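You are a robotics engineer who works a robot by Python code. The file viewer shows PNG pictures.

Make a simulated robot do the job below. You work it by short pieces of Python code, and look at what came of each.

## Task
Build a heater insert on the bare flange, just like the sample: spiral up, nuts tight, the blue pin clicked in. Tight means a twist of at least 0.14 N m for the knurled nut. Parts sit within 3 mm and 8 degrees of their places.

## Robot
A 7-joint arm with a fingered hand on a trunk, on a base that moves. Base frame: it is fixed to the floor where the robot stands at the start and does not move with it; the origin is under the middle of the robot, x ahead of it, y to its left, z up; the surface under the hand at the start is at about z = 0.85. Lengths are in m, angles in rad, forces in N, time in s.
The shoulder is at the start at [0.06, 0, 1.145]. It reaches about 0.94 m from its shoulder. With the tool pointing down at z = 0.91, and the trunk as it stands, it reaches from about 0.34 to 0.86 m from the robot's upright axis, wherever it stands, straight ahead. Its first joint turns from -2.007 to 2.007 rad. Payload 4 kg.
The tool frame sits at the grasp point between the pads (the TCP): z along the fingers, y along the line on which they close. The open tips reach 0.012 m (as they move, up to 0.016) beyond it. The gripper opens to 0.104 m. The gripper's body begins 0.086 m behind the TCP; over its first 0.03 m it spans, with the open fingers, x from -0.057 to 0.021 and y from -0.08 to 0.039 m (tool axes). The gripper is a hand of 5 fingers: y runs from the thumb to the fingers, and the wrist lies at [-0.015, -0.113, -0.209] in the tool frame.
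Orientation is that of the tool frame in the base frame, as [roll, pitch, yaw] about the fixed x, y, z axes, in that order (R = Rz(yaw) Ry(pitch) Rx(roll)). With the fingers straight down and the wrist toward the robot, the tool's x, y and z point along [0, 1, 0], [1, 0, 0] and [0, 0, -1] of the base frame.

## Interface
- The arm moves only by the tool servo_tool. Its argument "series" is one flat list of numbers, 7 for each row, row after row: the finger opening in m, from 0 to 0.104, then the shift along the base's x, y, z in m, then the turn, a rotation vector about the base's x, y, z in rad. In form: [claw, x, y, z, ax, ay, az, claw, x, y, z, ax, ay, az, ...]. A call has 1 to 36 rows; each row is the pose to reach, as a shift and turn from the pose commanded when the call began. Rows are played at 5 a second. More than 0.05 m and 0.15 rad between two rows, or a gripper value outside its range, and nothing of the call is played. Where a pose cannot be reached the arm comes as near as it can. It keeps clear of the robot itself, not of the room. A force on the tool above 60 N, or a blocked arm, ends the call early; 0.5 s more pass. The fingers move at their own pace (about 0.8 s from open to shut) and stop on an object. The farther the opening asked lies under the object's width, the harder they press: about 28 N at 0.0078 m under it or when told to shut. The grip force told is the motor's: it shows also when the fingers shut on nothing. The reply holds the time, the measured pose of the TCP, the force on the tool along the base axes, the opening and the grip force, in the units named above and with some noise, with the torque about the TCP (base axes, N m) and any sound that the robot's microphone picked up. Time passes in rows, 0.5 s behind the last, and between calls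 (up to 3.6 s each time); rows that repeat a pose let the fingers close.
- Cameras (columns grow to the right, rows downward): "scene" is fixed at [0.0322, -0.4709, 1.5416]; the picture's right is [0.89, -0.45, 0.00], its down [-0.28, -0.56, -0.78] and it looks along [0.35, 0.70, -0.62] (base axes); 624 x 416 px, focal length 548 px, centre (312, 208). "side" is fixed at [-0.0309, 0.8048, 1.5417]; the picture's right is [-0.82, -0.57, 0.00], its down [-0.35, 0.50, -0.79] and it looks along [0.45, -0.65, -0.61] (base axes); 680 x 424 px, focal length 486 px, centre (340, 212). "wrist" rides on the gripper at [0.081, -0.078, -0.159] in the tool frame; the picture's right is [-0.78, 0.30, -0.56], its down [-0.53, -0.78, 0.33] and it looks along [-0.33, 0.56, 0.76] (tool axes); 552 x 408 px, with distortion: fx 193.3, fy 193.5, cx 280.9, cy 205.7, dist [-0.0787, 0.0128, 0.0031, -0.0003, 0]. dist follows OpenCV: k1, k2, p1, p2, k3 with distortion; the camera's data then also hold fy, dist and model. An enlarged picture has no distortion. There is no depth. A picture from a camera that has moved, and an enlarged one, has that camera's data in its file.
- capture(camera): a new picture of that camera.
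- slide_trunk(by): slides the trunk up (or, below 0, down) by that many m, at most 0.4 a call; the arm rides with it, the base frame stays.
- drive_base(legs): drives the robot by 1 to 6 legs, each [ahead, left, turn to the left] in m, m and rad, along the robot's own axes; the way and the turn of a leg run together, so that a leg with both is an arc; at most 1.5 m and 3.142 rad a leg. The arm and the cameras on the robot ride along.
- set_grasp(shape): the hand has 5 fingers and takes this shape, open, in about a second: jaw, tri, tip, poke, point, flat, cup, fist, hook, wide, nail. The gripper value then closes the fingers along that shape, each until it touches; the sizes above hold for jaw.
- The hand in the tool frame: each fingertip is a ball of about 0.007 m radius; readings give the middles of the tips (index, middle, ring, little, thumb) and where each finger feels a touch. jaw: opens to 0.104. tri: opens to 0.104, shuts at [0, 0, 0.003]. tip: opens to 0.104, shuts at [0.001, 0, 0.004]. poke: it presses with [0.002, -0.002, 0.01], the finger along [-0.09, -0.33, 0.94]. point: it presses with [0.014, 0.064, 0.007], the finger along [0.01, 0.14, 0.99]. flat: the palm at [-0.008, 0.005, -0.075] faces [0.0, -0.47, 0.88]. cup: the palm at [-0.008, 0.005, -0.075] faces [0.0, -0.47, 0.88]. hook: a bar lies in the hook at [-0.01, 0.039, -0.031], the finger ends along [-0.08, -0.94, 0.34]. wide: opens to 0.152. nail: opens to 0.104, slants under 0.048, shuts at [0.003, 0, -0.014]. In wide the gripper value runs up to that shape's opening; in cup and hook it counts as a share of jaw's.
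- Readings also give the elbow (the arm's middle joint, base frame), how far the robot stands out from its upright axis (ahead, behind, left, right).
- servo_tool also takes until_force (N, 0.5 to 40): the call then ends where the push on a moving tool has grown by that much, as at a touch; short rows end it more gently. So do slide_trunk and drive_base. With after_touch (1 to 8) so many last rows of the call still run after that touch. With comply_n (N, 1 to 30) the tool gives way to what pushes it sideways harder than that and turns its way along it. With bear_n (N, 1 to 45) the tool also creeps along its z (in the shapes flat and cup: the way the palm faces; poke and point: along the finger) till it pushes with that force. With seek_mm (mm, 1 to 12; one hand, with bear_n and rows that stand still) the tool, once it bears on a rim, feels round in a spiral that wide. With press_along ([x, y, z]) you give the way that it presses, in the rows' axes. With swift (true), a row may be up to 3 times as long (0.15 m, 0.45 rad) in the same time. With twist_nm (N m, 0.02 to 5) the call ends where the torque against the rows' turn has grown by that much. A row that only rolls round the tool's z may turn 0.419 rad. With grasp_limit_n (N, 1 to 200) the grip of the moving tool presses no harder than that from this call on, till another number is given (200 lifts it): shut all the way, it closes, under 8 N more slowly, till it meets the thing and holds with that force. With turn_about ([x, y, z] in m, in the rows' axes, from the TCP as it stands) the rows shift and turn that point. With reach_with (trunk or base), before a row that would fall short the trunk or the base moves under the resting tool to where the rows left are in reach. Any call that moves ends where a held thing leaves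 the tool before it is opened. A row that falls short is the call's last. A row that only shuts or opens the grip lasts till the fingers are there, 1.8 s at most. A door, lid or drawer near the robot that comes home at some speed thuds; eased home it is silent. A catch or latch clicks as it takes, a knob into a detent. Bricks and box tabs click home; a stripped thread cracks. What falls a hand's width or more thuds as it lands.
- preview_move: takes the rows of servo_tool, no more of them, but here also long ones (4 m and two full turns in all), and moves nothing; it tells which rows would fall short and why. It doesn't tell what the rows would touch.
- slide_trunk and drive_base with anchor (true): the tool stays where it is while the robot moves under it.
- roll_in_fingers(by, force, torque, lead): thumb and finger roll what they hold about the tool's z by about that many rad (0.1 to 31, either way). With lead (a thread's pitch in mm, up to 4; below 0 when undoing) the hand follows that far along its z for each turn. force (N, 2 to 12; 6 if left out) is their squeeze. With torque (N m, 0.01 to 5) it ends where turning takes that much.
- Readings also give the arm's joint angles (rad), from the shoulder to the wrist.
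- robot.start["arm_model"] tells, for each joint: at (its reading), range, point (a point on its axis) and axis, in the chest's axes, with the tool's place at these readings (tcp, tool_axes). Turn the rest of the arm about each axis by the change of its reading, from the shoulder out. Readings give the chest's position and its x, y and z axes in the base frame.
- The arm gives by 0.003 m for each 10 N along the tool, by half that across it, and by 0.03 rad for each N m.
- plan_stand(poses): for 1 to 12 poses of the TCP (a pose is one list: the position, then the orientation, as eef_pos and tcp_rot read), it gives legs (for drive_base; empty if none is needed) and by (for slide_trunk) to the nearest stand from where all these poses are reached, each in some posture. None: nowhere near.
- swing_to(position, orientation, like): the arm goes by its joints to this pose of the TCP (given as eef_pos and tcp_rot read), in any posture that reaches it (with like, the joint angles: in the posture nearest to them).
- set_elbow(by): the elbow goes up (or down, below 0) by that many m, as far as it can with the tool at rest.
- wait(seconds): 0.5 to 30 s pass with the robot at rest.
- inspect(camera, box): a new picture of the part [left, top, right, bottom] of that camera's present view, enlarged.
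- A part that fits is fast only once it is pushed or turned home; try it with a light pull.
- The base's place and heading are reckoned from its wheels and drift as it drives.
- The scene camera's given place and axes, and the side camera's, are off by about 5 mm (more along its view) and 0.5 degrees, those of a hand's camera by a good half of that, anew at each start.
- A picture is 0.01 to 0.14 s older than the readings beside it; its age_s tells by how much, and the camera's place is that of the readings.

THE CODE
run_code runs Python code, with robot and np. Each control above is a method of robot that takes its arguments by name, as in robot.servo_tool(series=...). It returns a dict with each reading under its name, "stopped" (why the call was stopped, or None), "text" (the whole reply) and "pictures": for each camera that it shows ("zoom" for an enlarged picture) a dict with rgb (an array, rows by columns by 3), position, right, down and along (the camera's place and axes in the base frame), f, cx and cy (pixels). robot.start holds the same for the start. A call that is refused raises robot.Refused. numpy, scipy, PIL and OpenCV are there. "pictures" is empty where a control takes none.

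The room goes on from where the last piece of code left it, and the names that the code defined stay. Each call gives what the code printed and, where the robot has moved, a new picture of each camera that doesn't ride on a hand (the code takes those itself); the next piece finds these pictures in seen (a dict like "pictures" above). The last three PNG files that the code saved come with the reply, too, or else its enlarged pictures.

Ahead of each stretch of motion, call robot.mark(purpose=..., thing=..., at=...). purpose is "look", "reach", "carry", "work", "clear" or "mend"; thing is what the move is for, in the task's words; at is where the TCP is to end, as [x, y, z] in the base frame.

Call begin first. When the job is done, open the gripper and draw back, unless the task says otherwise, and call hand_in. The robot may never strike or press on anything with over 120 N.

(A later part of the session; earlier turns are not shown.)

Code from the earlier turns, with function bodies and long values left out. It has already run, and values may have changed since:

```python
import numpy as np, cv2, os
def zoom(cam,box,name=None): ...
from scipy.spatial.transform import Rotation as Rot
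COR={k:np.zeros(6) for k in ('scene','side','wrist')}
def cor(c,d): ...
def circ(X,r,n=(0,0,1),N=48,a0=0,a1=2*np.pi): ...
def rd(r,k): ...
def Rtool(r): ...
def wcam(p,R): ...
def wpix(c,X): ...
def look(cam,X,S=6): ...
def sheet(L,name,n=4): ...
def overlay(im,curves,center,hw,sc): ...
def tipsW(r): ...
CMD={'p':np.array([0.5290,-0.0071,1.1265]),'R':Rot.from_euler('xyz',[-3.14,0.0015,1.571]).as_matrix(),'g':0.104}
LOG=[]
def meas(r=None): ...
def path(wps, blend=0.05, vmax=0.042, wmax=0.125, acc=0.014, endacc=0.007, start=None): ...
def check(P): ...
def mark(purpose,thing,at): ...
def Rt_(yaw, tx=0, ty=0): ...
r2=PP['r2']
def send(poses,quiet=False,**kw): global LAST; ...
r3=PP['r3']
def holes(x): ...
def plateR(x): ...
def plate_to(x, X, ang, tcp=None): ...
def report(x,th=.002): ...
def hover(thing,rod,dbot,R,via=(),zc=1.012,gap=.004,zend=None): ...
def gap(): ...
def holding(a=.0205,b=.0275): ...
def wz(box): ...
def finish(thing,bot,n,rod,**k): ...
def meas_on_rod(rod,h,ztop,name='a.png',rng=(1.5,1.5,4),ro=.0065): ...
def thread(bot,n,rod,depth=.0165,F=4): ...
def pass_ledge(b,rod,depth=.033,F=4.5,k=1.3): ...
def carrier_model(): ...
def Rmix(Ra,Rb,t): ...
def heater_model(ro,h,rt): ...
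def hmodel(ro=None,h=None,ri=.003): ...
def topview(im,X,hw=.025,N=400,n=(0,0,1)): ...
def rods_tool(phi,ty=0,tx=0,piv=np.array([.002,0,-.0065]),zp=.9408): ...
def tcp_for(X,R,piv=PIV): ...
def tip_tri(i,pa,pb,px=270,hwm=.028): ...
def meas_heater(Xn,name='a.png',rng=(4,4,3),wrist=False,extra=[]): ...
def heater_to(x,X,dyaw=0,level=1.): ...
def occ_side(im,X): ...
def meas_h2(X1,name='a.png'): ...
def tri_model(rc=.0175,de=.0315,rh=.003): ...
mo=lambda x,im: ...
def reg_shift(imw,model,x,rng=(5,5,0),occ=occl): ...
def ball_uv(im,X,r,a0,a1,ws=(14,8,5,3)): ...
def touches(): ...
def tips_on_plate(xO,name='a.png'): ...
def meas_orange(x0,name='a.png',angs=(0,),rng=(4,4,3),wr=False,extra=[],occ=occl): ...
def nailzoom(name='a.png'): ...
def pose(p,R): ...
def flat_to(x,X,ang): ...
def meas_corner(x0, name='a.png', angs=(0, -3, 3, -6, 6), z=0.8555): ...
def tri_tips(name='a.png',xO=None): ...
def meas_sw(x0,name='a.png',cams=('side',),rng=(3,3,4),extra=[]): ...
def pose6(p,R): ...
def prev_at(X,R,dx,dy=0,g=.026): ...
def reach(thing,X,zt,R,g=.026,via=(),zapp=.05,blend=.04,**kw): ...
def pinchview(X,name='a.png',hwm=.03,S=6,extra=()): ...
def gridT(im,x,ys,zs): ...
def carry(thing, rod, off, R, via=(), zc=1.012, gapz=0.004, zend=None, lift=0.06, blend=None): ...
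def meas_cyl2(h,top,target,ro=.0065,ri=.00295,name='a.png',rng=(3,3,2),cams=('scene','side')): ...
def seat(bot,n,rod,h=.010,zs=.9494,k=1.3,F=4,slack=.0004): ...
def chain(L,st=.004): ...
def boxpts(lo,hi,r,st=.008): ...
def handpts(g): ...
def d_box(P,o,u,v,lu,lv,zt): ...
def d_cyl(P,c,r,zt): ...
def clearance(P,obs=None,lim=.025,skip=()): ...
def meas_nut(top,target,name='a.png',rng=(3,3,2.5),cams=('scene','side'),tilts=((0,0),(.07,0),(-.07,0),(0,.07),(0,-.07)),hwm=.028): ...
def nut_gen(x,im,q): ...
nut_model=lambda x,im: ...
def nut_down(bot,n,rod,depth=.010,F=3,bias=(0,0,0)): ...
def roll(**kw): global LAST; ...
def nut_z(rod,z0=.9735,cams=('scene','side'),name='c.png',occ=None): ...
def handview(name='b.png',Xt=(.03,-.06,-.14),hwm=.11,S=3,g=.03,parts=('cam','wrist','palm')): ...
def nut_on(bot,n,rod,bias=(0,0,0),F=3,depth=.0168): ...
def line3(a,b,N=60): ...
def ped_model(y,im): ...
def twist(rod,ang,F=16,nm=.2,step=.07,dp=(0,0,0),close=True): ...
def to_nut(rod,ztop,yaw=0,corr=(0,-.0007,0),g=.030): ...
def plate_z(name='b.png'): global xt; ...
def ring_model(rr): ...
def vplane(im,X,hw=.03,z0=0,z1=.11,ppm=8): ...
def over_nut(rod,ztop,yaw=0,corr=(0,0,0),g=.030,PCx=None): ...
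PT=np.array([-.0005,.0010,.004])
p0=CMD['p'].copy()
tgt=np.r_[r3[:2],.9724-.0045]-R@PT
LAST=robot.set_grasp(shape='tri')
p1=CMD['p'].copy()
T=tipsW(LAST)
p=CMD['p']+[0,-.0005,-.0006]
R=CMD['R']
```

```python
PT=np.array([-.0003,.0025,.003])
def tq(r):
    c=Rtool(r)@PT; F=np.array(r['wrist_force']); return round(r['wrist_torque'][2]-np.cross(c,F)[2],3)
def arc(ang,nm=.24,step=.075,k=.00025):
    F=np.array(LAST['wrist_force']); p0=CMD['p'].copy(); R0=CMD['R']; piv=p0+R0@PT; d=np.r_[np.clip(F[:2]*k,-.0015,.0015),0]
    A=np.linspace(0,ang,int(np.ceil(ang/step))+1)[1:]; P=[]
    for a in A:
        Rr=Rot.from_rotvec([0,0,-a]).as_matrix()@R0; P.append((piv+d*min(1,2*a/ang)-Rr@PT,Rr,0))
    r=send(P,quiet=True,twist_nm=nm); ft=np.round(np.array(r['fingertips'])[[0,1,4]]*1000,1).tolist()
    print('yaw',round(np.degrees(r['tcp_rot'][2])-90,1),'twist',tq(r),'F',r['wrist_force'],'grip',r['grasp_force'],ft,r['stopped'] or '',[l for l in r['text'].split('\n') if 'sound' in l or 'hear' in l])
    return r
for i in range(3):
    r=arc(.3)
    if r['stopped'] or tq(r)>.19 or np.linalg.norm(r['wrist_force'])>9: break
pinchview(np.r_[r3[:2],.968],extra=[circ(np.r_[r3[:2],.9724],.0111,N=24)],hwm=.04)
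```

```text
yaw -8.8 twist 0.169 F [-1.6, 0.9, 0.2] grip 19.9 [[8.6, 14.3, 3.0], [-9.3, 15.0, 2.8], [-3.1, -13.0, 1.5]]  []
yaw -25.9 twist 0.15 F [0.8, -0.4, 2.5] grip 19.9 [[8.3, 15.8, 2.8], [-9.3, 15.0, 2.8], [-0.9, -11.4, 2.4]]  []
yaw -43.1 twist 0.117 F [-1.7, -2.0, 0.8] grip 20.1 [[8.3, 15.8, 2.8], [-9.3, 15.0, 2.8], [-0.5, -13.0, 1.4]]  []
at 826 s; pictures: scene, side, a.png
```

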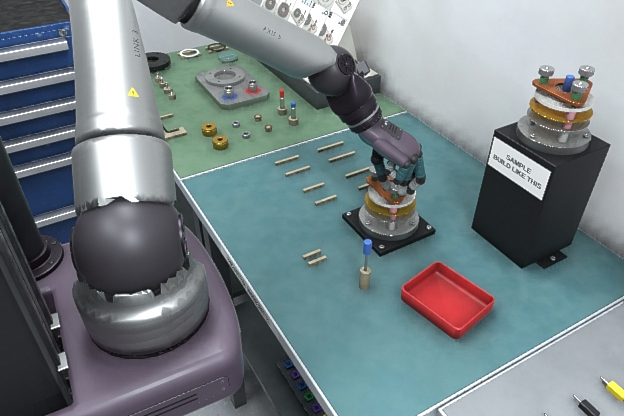

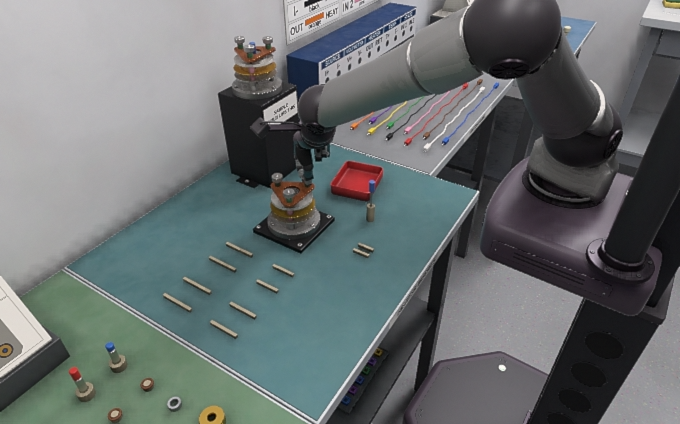

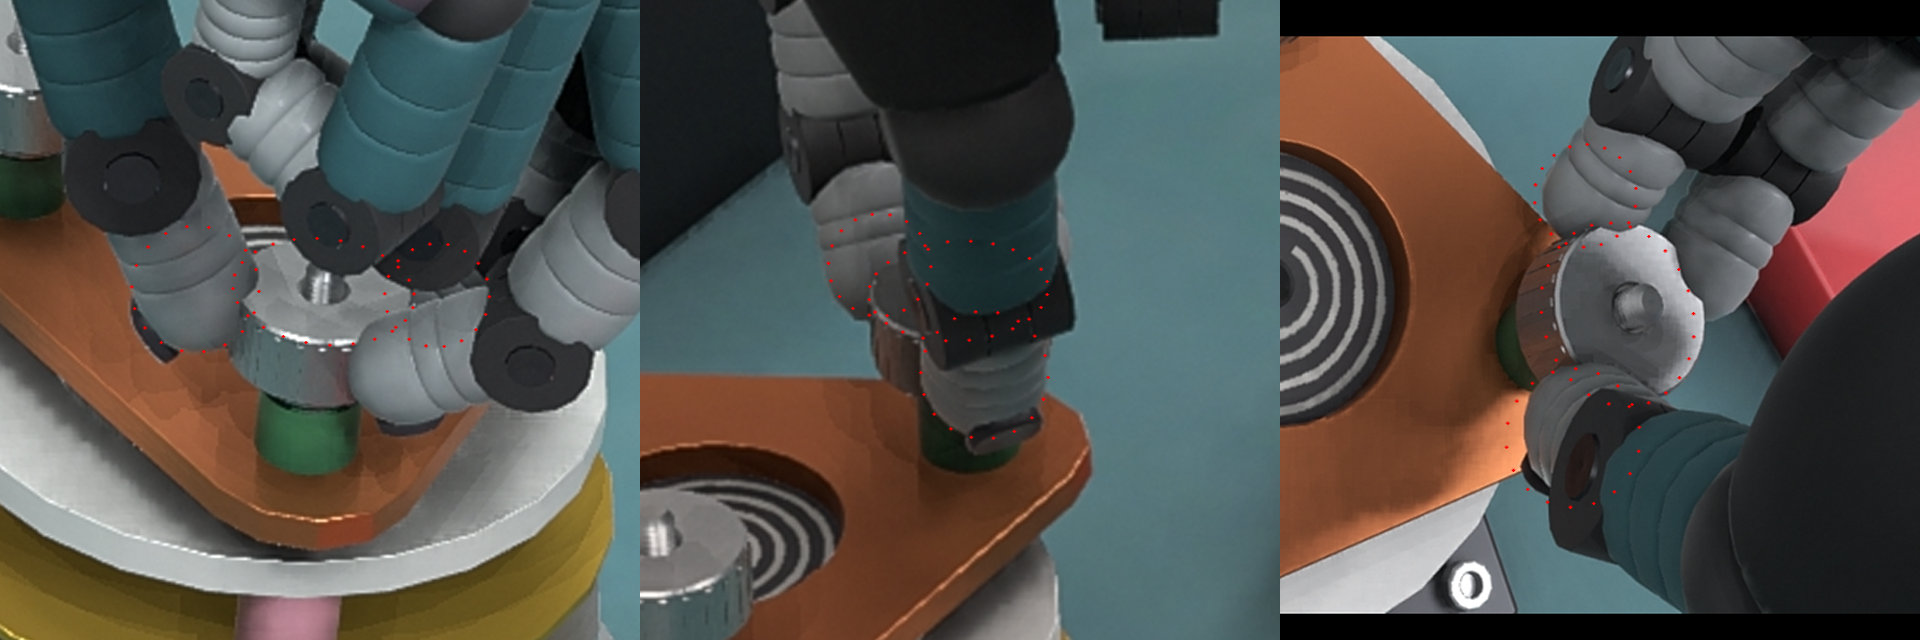

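```python
def wshot():
    p=zoom('wrist',WB); return p['rgb']
pt,Rt=meas(); uv,dep=wpix(cor(wcam(rd(LAST,'eef_pos'),Rtool(LAST)),COR['wrist']),pt+Rt@PT); print(uv)
WB=[float(uv[0]-27),float(uv[1]-20),float(uv[0]+27),float(uv[1]+20)]
S_=[wshot()]
for i in range(3):
    r=arc(.39,step=.08); S_.append(wshot())
    if r['stopped'] or tq(r)>.21 or np.linalg.norm(r['wrist_force'])>9: break
sheet([cv2.resize(np.clip(a*1.5,0,255).astype(np.uint8),None,fx=1.6,fy=1.6,interpolation=cv2.INTER_CUBIC) for a in S_],'a.png',2)
```

```text
[278.1947 242.6208]
yaw -65.4 twist 0.211 F [-0.3, -0.8, -1.1] grip 20.7 [[8.3, 15.8, 2.8], [-9.3, 15.0, 2.8], [-2.0, -11.2, 1.7]]  []
at 828 s; pictures: scene, side, a.png
```

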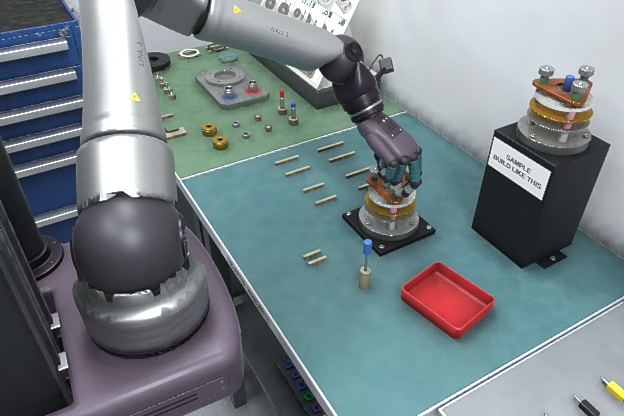

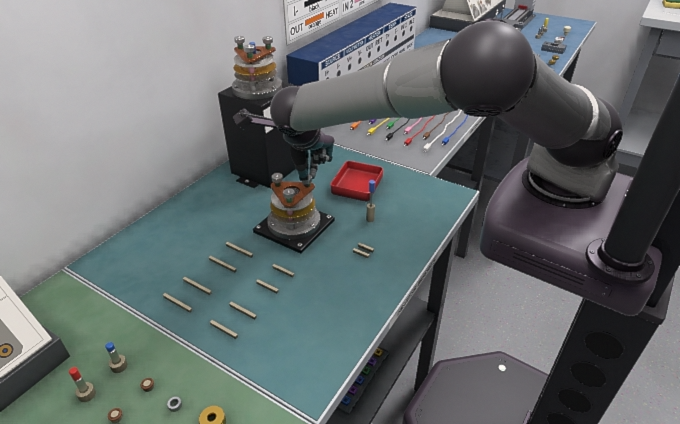

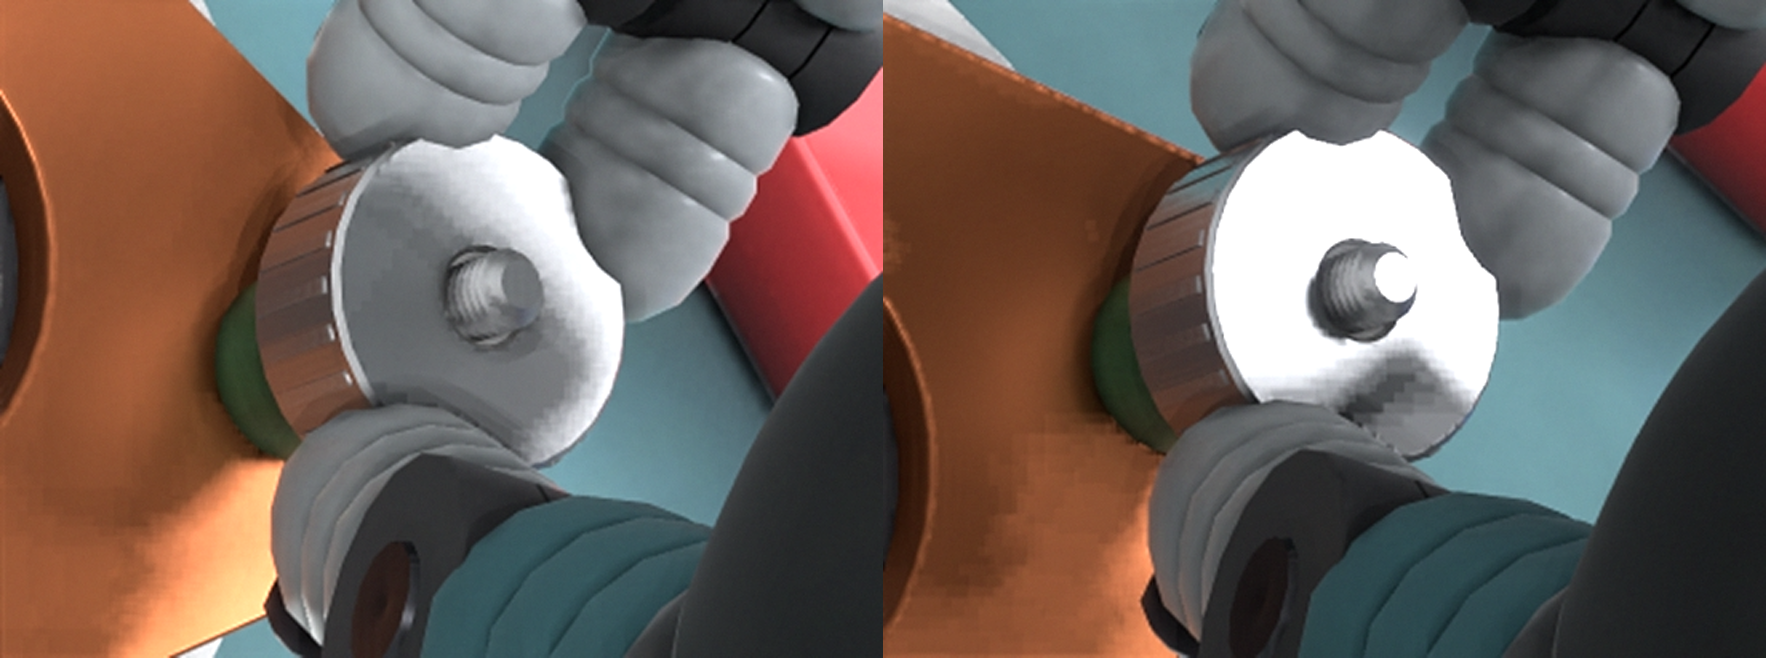

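```python
def avg_tq(n=3):
    global LAST; v=[]
    for i in range(n): LAST=robot.wait(seconds=.5); v.append(tq(LAST))
    print(v,round(np.mean(v),3)); return np.mean(v)
avg_tq(4)
print([ (round(r['wrist_torque'][2],2)) for p,R,r in LOG[-70:] if r['grasp_force']<.5 or (r['eef_pos'][2]>.99)])
z0=[r['wrist_torque'][2] for p,R,r in LOG[-70:] if r['grasp_force']<.5 or (r['eef_pos'][2]>.99)]; print(np.mean(z0),np.std(z0))
```

```text
[np.float64(0.205), np.float64(0.206), np.float64(0.219), np.float64(0.217)] 0.212
[-0.04, 0.01, 0.0, 0.04, -0.02, 0.01, 0.0, 0.0, 0.04, -0.02, 0.0, 0.0, -0.03, 0.02, 0.01, -0.01, -0.01, 0.01, 0.03, 0.01, 0.01, 0.01, 0.01, -0.01, -0.02, -0.01, 0.01, 0.0, -0.02, -0.01, 0.0, 0.0, 0.01, -0.02, 0.02, -0.02, -0.04, 0.05, 0.01]
0.0007692307692307692 0.019920948307235932
at 830 s; pictures: scene, side
```

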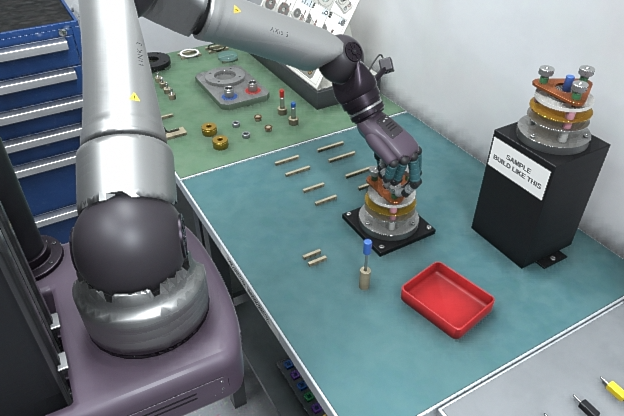

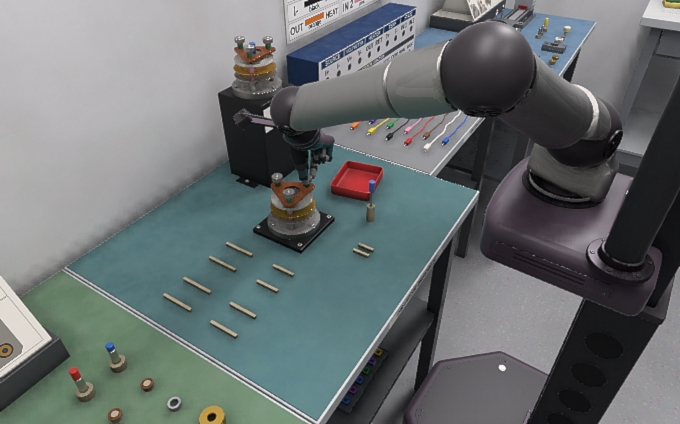

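```python
def tri_to(rod,ztop,yaw=10,corr=(0,0,0),g=.033):
    p0=CMD['p'].copy(); R0=CMD['R']; R=Rt_(yaw,0,0); tgt=np.r_[rod[:2],ztop-.0045]-R@PT+corr
    mark('clear','knurled nut',p0); send([(p0,R0,g)],quiet=True)
    P=path([(np.r_[p0[:2],1.002],None,g),(np.r_[tgt[:2],1.002],R,g),(tgt,R,g)],blend=.012,acc=.01)
    print(len(P),check(P))
    mark('reach','knurled nut',tgt); r=send(P,quiet=True); T=tipsW(LAST); print(r['stopped'],r['wrist_torque'],r['wrist_force'],touches())
    pt,Rt=meas(); print('grip centre - nut',np.round((pt+Rt@PT-np.r_[rod[:2],ztop-.0045])*1000,1))
    pinchview(np.r_[rod[:2],ztop-.004],extra=[circ(np.r_[rod[:2],ztop],.0111,N=24)],hwm=.04)
tri_to(r2,.9723,corr=np.array([.0003,-.0008,0]))
nut_z(r3,z0=.972,name='b.png')
```

```text
17 every row is in reach
None [0.01, -0.01, -0.02] [0.7, -0.1, 0.3] None
grip centre - nut [ 0.  -0.4 -0.8]
scene 0.9726 [0.9724] 0.105 79
side 0.9722 [0.9723] 0.095 86
at 835 s; pictures: scene, side, a.png, b.png
```

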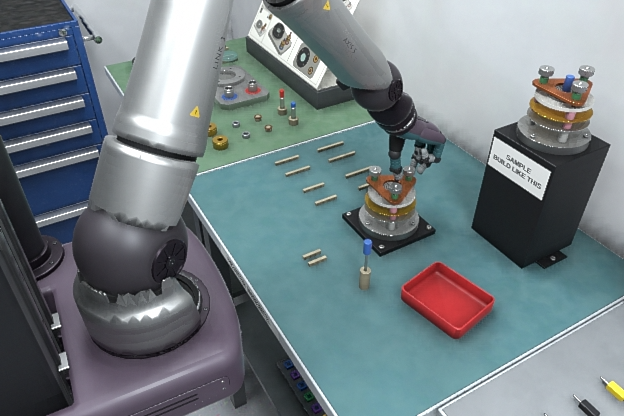

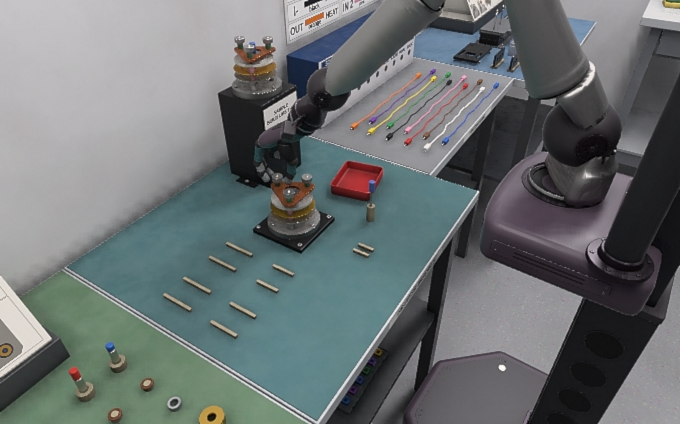

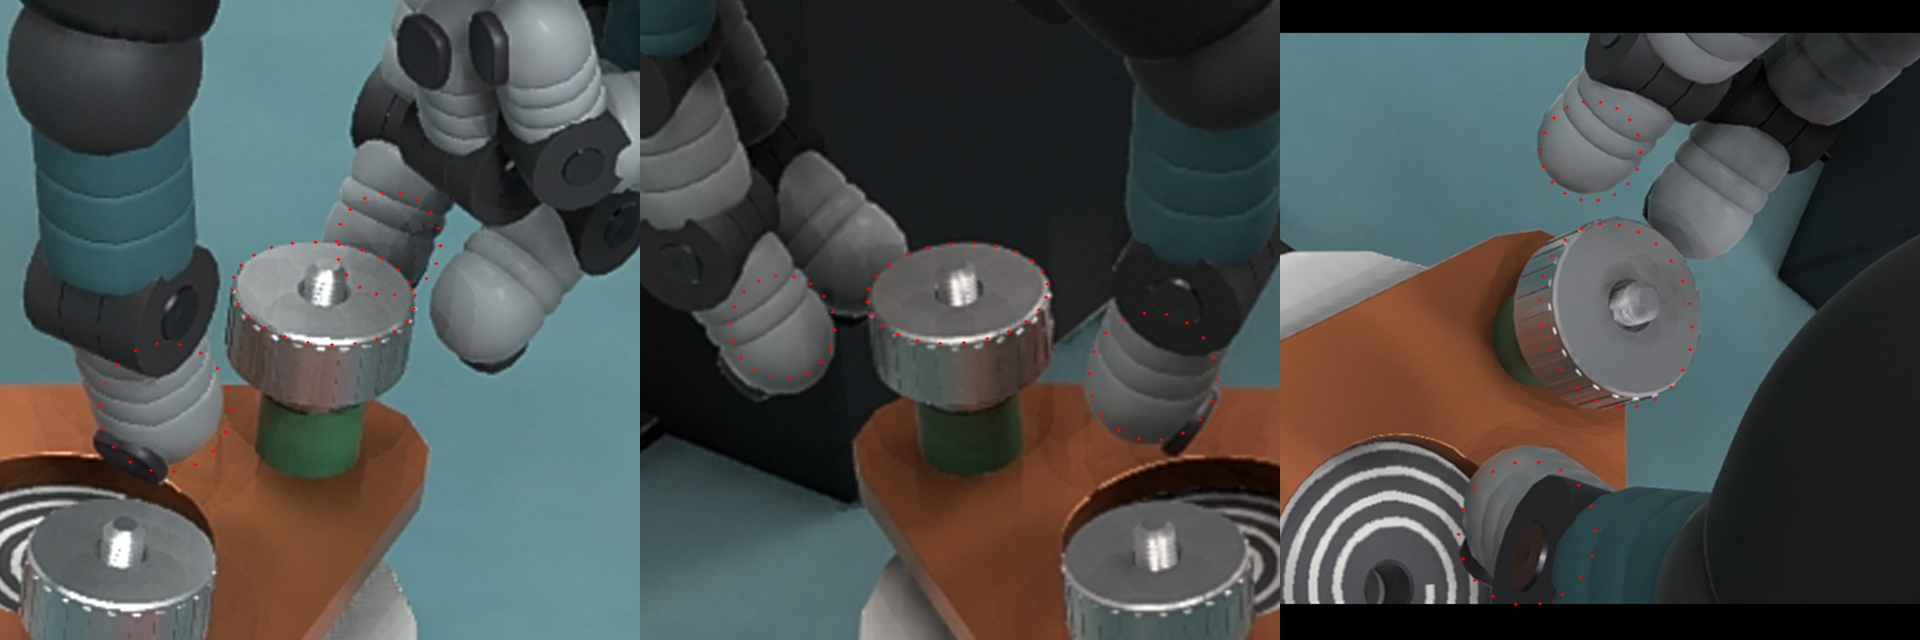

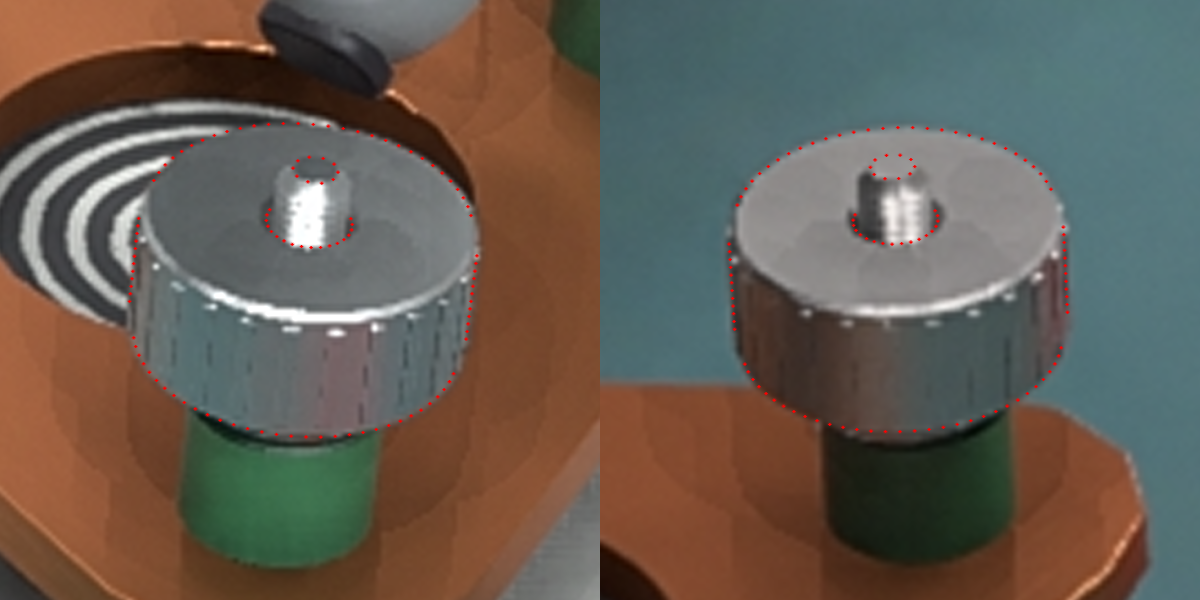

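```python
def tighten(dp,nmax=5,goal=.19,first=.3,each=.3):
    p=CMD['p']+dp; R=CMD['R']; mark('work','knurled nut',p)
    r=send([(p,R,.026),(p,R,0),(p,R,0)],grasp_limit_n=20,quiet=True); print(r['grasp_force'],r['wrist_force'],touches())
    if sum(t is not None for t in (touches() or []))<3: return
    for i in range(nmax):
        r=arc(first if i==0 else each,nm=.26 if i==0 else .12)
        if r['stopped'] or np.linalg.norm(r['wrist_force'])>9: break
        if tq(r)>goal and avg_tq(2)>goal-.005: break
tighten(np.array([.0004,-.0007,.0007]))
pinchview(np.r_[r2[:2],.968],extra=[circ(np.r_[r2[:2],.9722],.0111,N=24)],hwm=.04)
```

```text
13.5 [0.5, 1.6, 0.0] [[-1.0, -3.5, 0.2], [2.2, -3.6, 0.0], None, None, [-1.4, 5.2, -0.5]]
yaw -7.1 twist 0.073 F [0.5, 2.6, -0.2] grip 20.8 [[9.0, 12.7, 4.3], [-8.6, 15.0, 3.6], [-1.9, -12.3, 1.3]]  []
yaw -24.0 twist 0.12 F [-1.4, 0.8, -1.2] grip 20.5 [[9.2, 12.4, 3.8], [-9.4, 14.3, 2.8], [-1.2, -12.1, 2.5]]  []
yaw -41.2 twist 0.19 F [3.5, 2.2, 0.6] grip 20.3 [[8.2, 12.8, 4.0], [-9.0, 15.4, 2.9], [-1.8, -11.8, 2.1]]  []
yaw -58.2 twist 0.115 F [10.6, 0.3, -0.1] grip 19.7 [[8.7, 8.0, 2.1], [-8.9, 14.7, 3.3], [11.3, -2.4, -1.0]]  []
at 842 s; pictures: scene, side, a.png
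```

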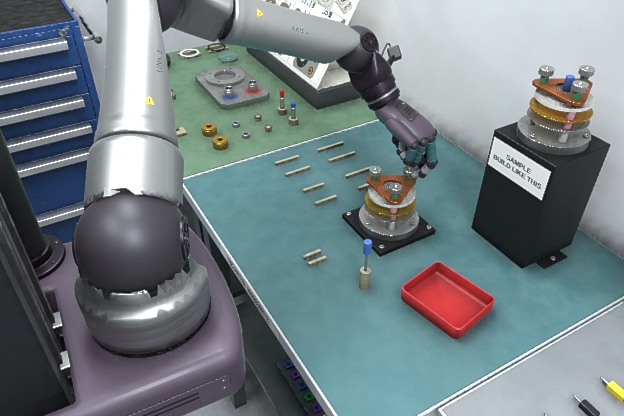

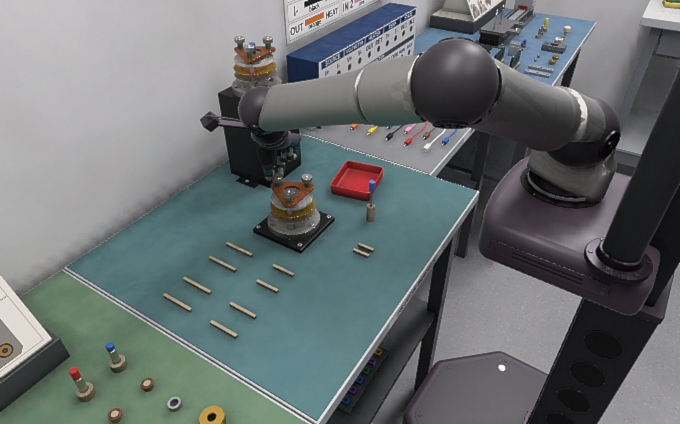

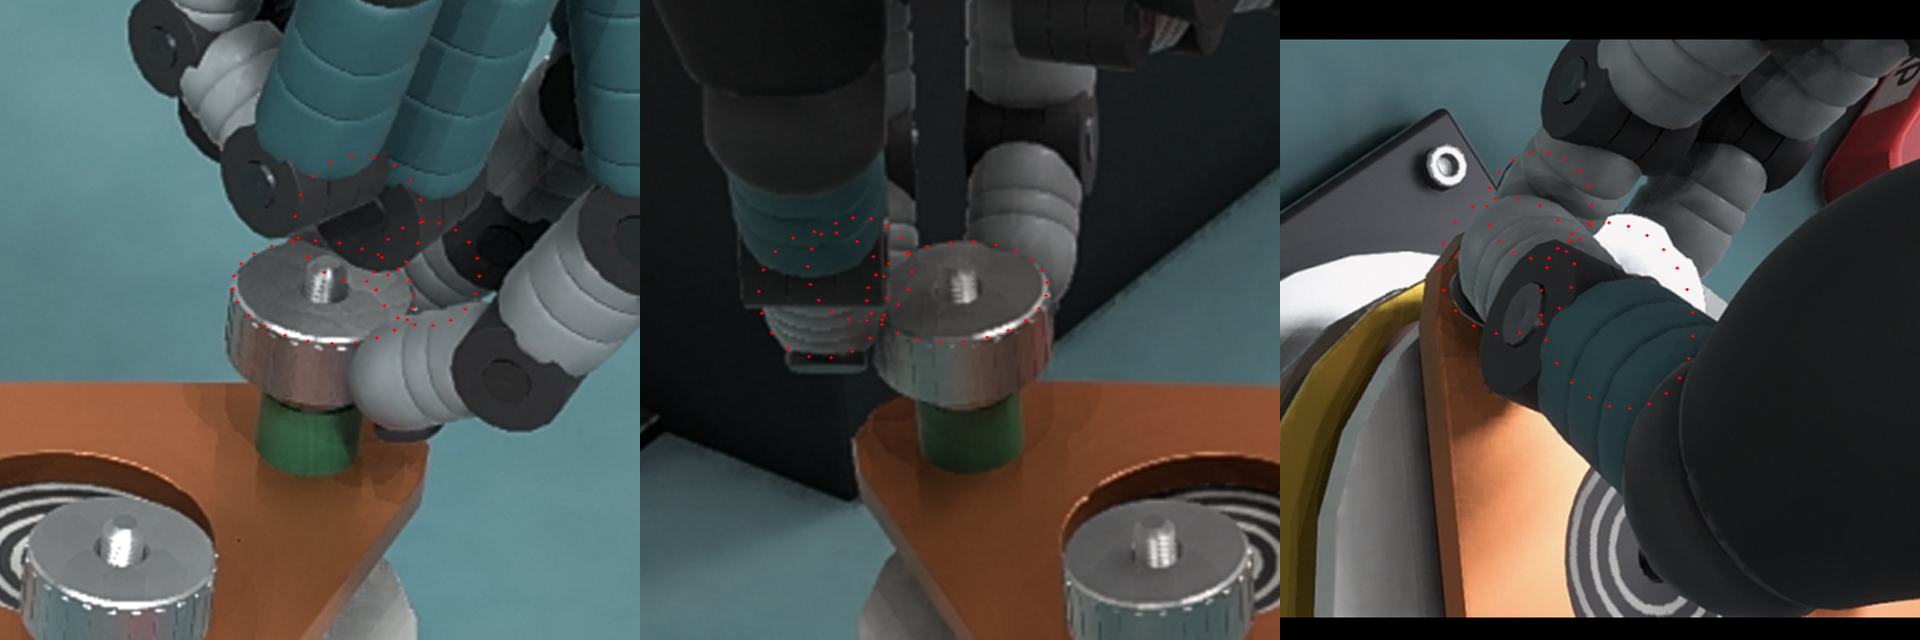

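```python
p0=CMD['p'].copy(); R0=CMD['R']; print(p0,meas()[0])
R=Rt_(-10,0,0); tgt=np.r_[r2[:2],.9678]-R@PT+[.0007,-.0015,.0005]
mark('mend','knurled nut',tgt)
r=send([(p0+R0[:,0]*.001,R0,.034)]); print(touches())
if touches() is None:
    r=send(path([(tgt,R,.033)],acc=.01),quiet=True); pt,Rt=meas(); print('grip centre - nut',np.round((pt+Rt@PT-np.r_[r2[:2],.9678])*1000,1))
pinchview(np.r_[r2[:2],.968],extra=[circ(np.r_[r2[:2],.9722],.0111,N=24)],hwm=.04)
nut_z(r2,z0=.9722,name='b.png')
```

```text
[0.5689 0.1896 0.9715] [0.5728 0.1895 0.9717]
time_s: 843.4 | eef_pos: [0.5684, 0.19, 0.9708] | tcp_rot: [3.139, 0.0, 0.549] | wrist_force: [0.5, 0.2, 0.2] | wrist_torque: [-0.01, 0.0, 0.02] | gripper_width: 0.0362 | grasp_force: 0.1 | fingertips: [[0.0085, 0.0251, 0.0038], [-0.0097, 0.024, 0.0042], [-0.0251, -0.0077, -0.058], [-0.0365, -0.0085, -0.0639], [-0.0009, -0.0275, 0.0026]] | joints allow a turn about the tool's z of: [1.745, -4.712]
None
grip centre - nut [-0.6 -1.8  0.3]
scene 0.9723 [0.9723] 0.086 94
side 0.9722 [0.9722] 0.091 88
at 846 s; pictures: scene, side, a.png, b.png
```

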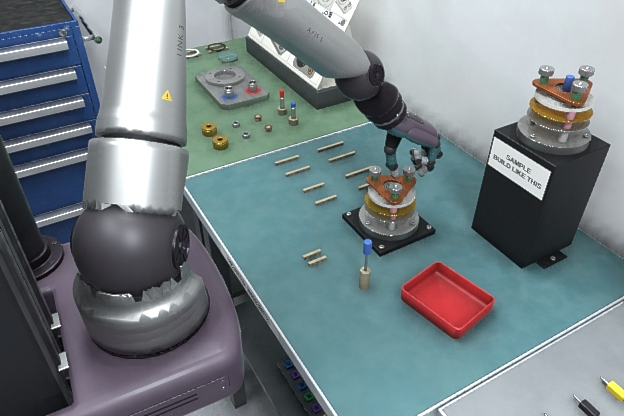

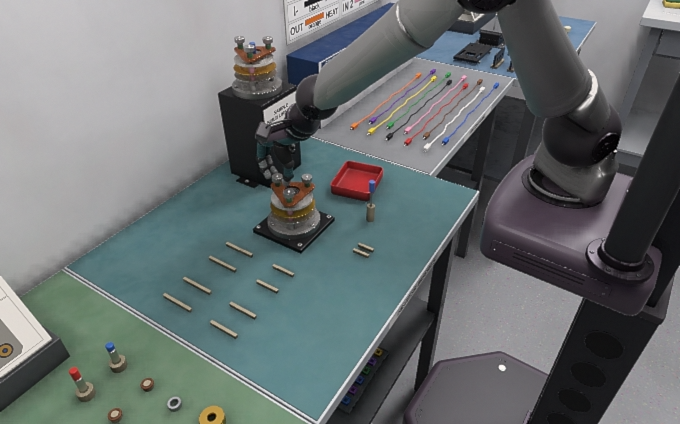

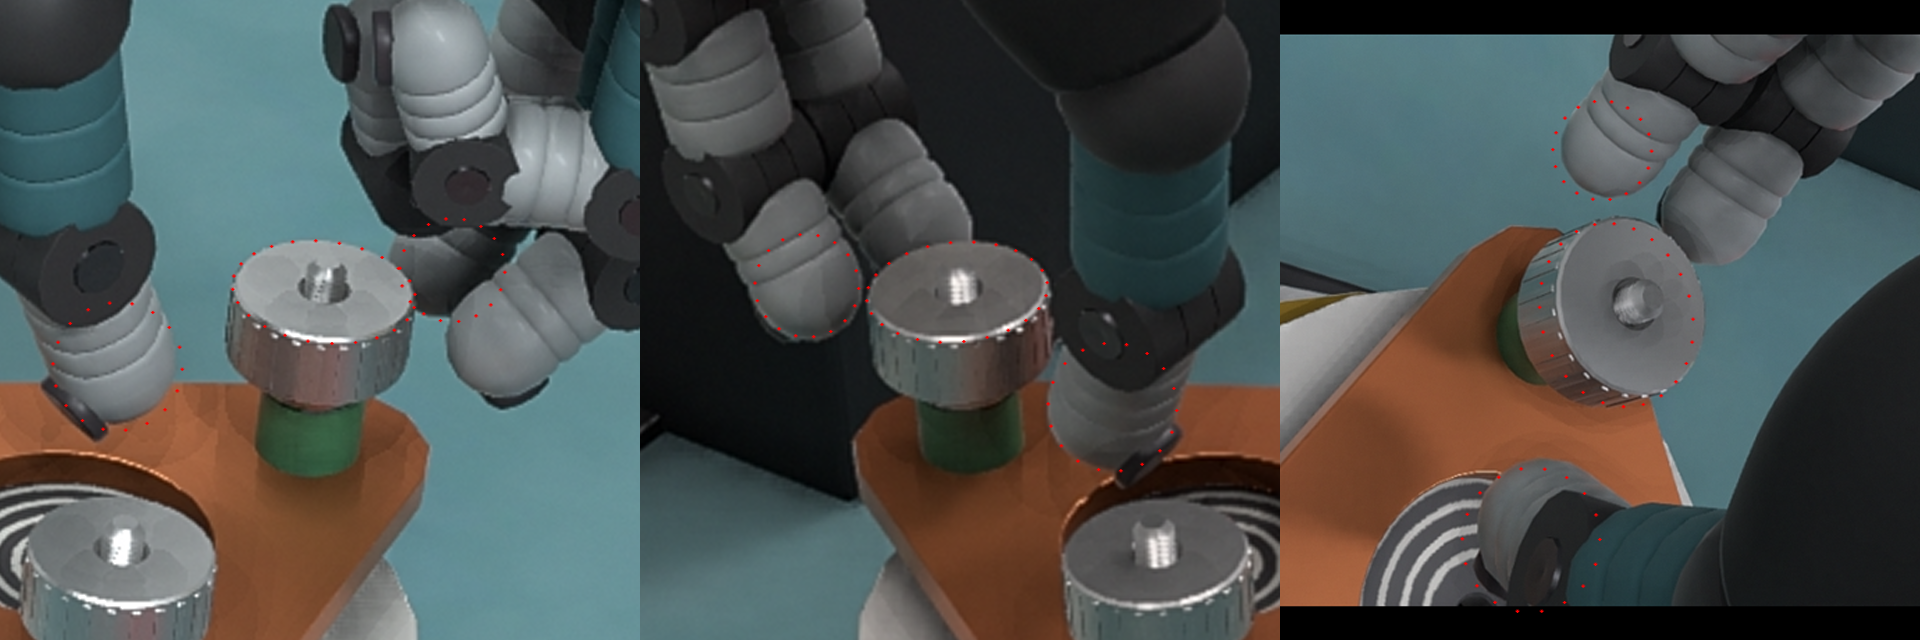

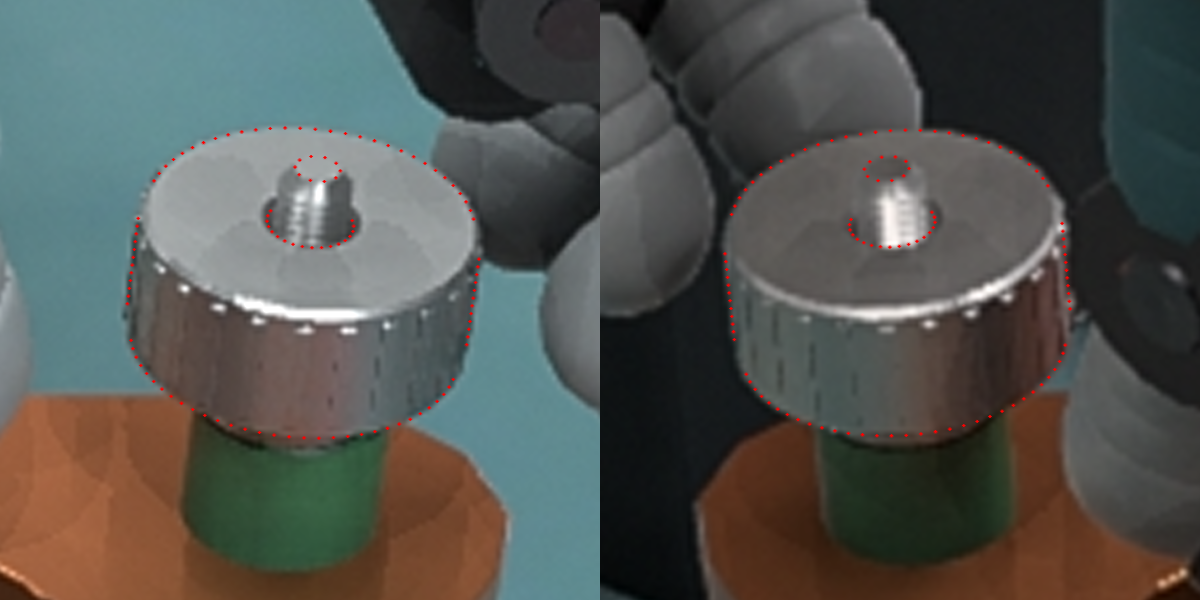

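```python
def arc(ang,nm=.26,step=.1,k=.00025,dx=0.):
    F=np.array(LAST['wrist_force']); p0=CMD['p'].copy(); R0=CMD['R']; piv=p0+R0@PT; yt=R0[:,1]; d=yt*np.clip(F@yt*k,-.001,.001)+R0[:,0]*dx; d[2]=0
    A=np.linspace(0,ang,int(np.ceil(ang/step-1e-6))+1)[1:]; P=[]
    for a in A:
        Rr=Rot.from_rotvec([0,0,-a]).as_matrix()@R0; P.append((piv+d*min(1,2*a/ang)-Rr@PT,Rr,0))
    r=send(P,quiet=True,twist_nm=nm); ft=np.round(np.array(r['fingertips'])[[0,1,4]]*1000,1).tolist()
    print('yaw',round(np.degrees(r['tcp_rot'][2])-90,1),'twist',tq(r),'F tool',np.round(Rtool(r).T@r['wrist_force'],1),'grip',r['grasp_force'],ft,r['stopped'] or '',[l for l in r['text'].split('\n') if 'sound' in l or 'hear' in l])
    return r
def grip3(dp,F=20):
    p=CMD['p']+dp; R=CMD['R']; mark('work','knurled nut',p)
    r=send([(p,R,.026),(p,R,0),(p,R,0),(p,R,0)],grasp_limit_n=F,quiet=True); print(r['grasp_force'],'F tool',np.round(Rtool(r).T@r['wrist_force'],1),touches())
grip3(CMD['R'][:,1]*.0012)
S_=[wshot()]
r=arc(.3); S_.append(wshot())
sheet([cv2.resize(np.clip(a*1.3,0,255).astype(np.uint8),None,fx=1.6,fy=1.6,interpolation=cv2.INTER_CUBIC) for a in S_],'a.png',2)
```

```text
15.8 F tool [-2.9  1.   0.4] [[-3.2, -3.5, 0.2], [2.7, -4.3, 0.3], None, None, [1.6, 4.0, 0.4]]
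yaw -27.0 twist 0.038 F tool [-3.2 -0.8  2.2] grip 19.8 [[9.4, 12.5, 2.8], [-9.1, 12.5, 3.6], [-2.3, -13.8, 1.8]]  []
at 850 s; pictures: scene, side, a.png
```

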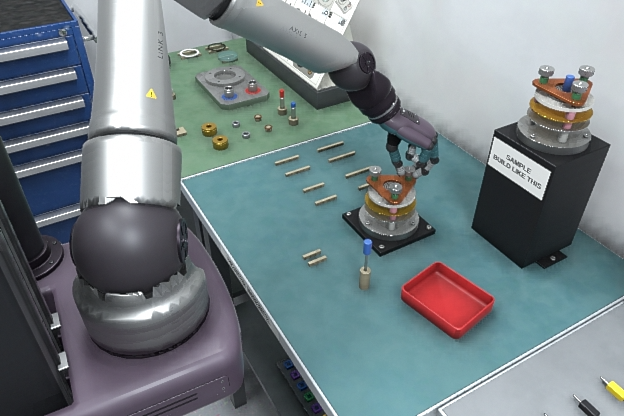

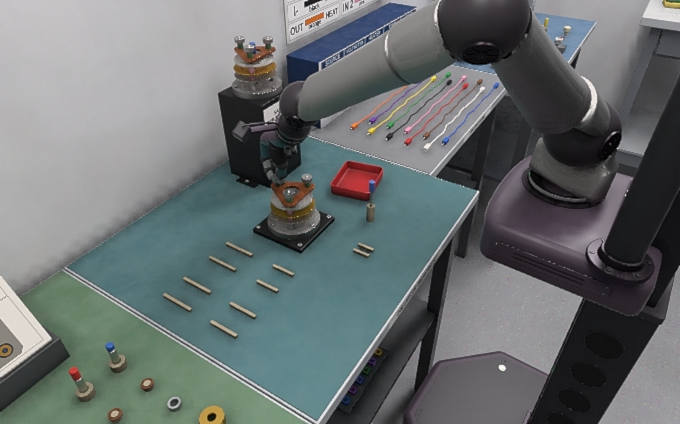

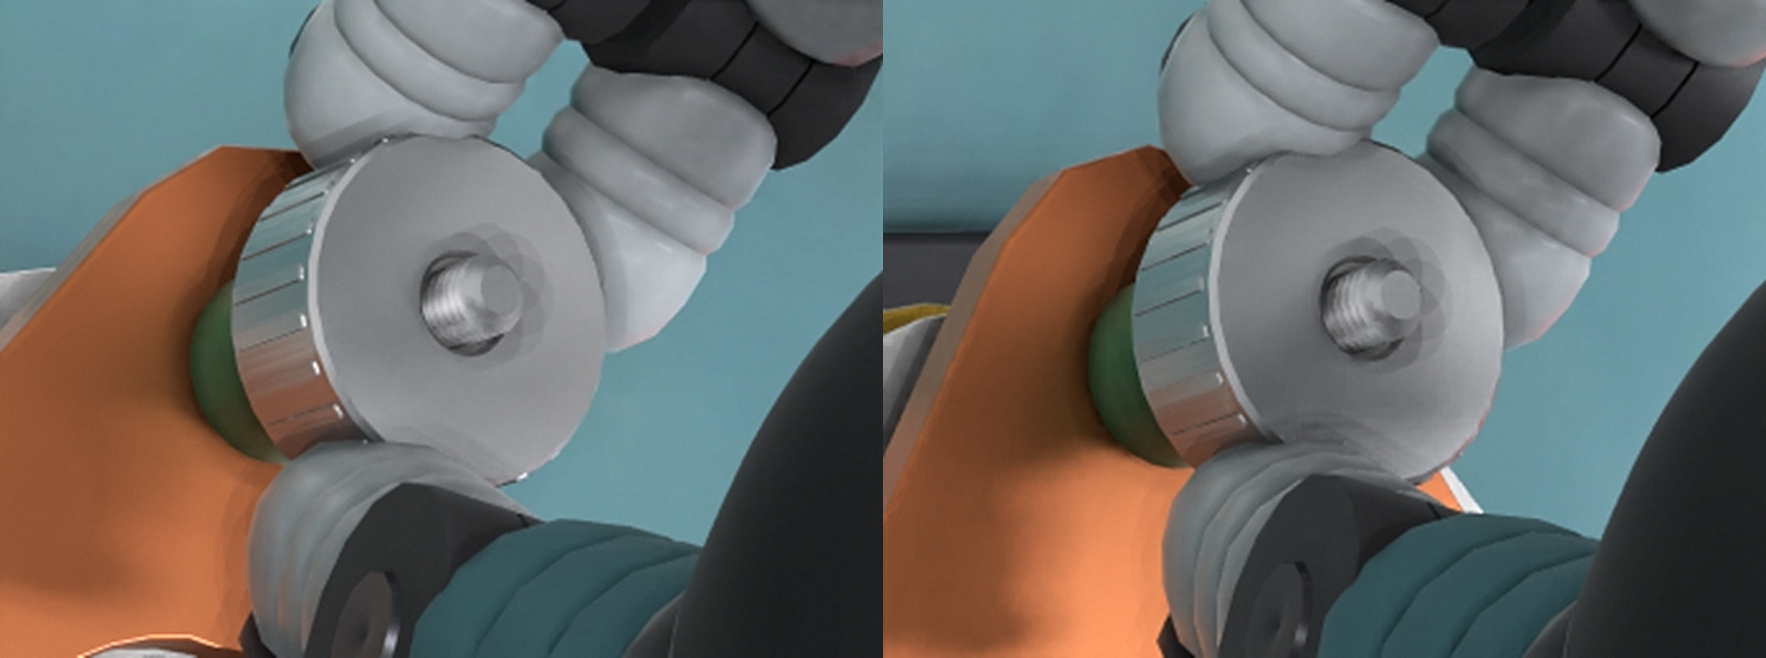

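```python
def more(nmax=4,goal=.2,each=.25):
    global S_
    for i in range(nmax):
        fx=Rtool(LAST)[:,0]@LAST['wrist_force']; thx=LAST['fingertips'][4][0]
        r=arc(each,nm=.14,dx=float(np.clip(-fx*.00012,-.0005,.0005))); S_.append(wshot())
        if r['stopped'] or np.linalg.norm(r['wrist_force'][:2])>6 or abs(r['fingertips'][4][0]+.0015)>.0035: print('check'); break
        if tq(r)>goal-.015 and avg_tq(2)>goal-.01: break
    sheet([cv2.resize(np.clip(a*1.2,0,255).astype(np.uint8),None,fx=1.15,fy=1.15,interpolation=cv2.INTER_CUBIC) for a in S_[-6:]],'a.png',3)
more(3)
```

```text
yaw -40.6 twist 0.206 F tool [1.6 1.3 0.5] grip 20.2 [[8.9, 11.2, 2.7], [-10.1, 12.9, 4.2], [-2.0, -13.3, 1.9]] stopped in row 3: the torque grew by the amount asked; the commanded pose is now the measured one []
check
at 851 s; pictures: scene, side, a.png
```

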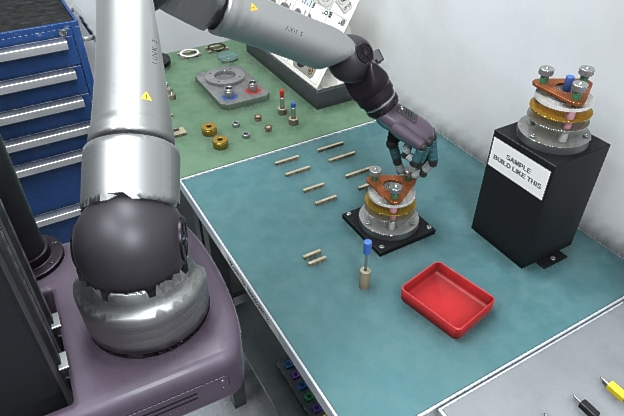

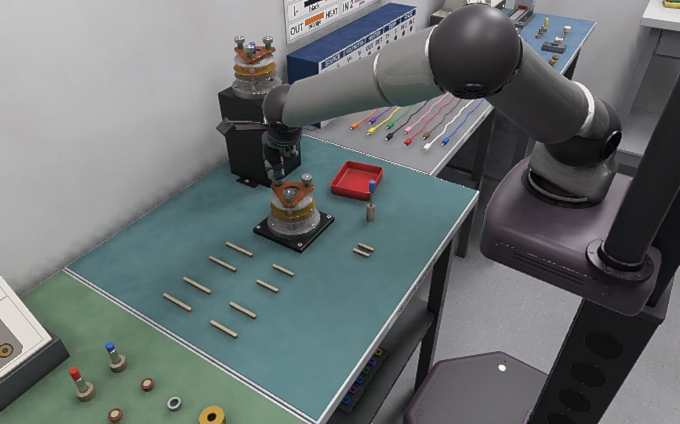

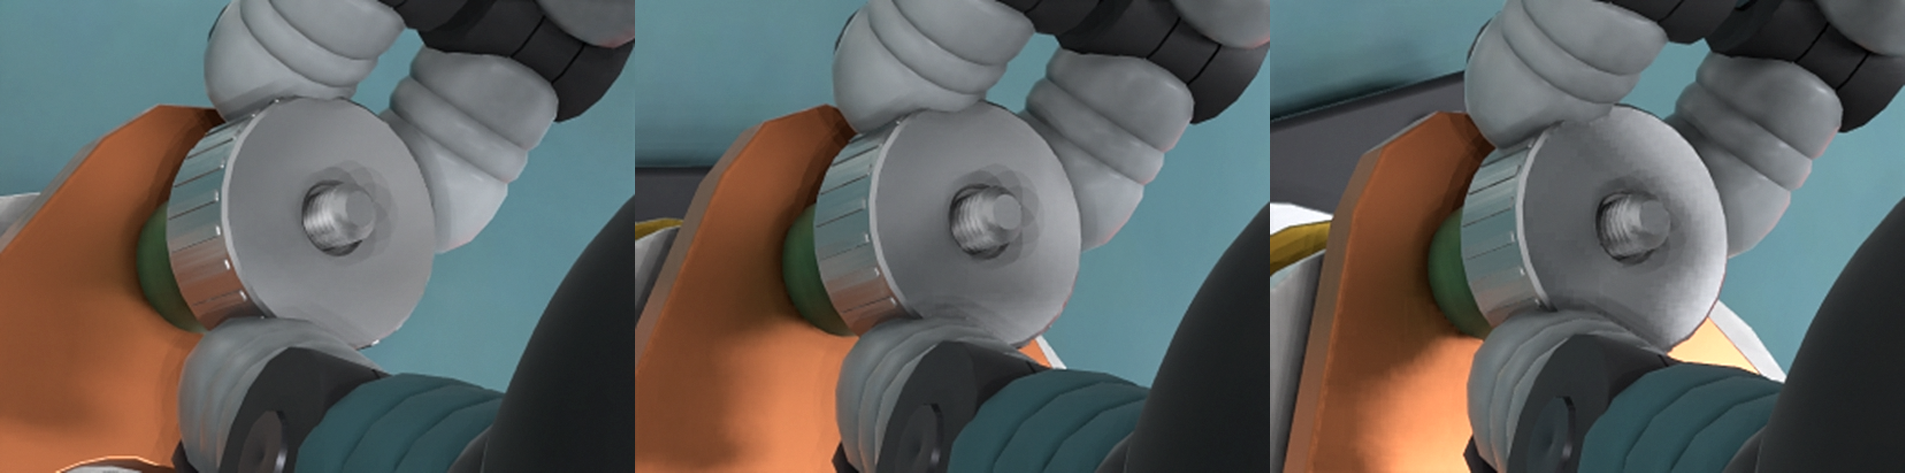

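```python
CMD['g']=0
avg_tq(2)
def stack_shots(rod,n=6,cams=('scene','side')):
    out={}
    for cn in cams:
        ims=[look(cn,np.r_[rod[:2],.964]) for i in range(n)]; im=ims[0]
        hw=im.c['f']*.02/np.linalg.norm(im.c['p']-rod); a=np.mean([overlay(i_,[],np.r_[rod[:2],.964],hw,250/hw).astype(float) for i_ in ims],0)
        out[cn]=a
    return out
A0=stack_shots(r2)
r=arc(.1,nm=.1,step=.05); avg_tq(1)
A1=stack_shots(r2)
sheet([np.clip(a*1.3,0,255).astype(np.uint8) for a in(A0['scene'],A0['side'],A1['scene'],A1['side'])],'a.png',2)
```

```text
[np.float64(0.203), np.float64(0.232)] 0.218
yaw -46.0 twist 0.201 F tool [3.6 0.9 0.6] grip 20.9 [[8.9, 11.2, 2.7], [-10.2, 13.2, 3.6], [-0.2, -14.0, 1.9]]  []
[np.float64(0.048)] 0.048
at 854 s; pictures: scene, side, a.png
```

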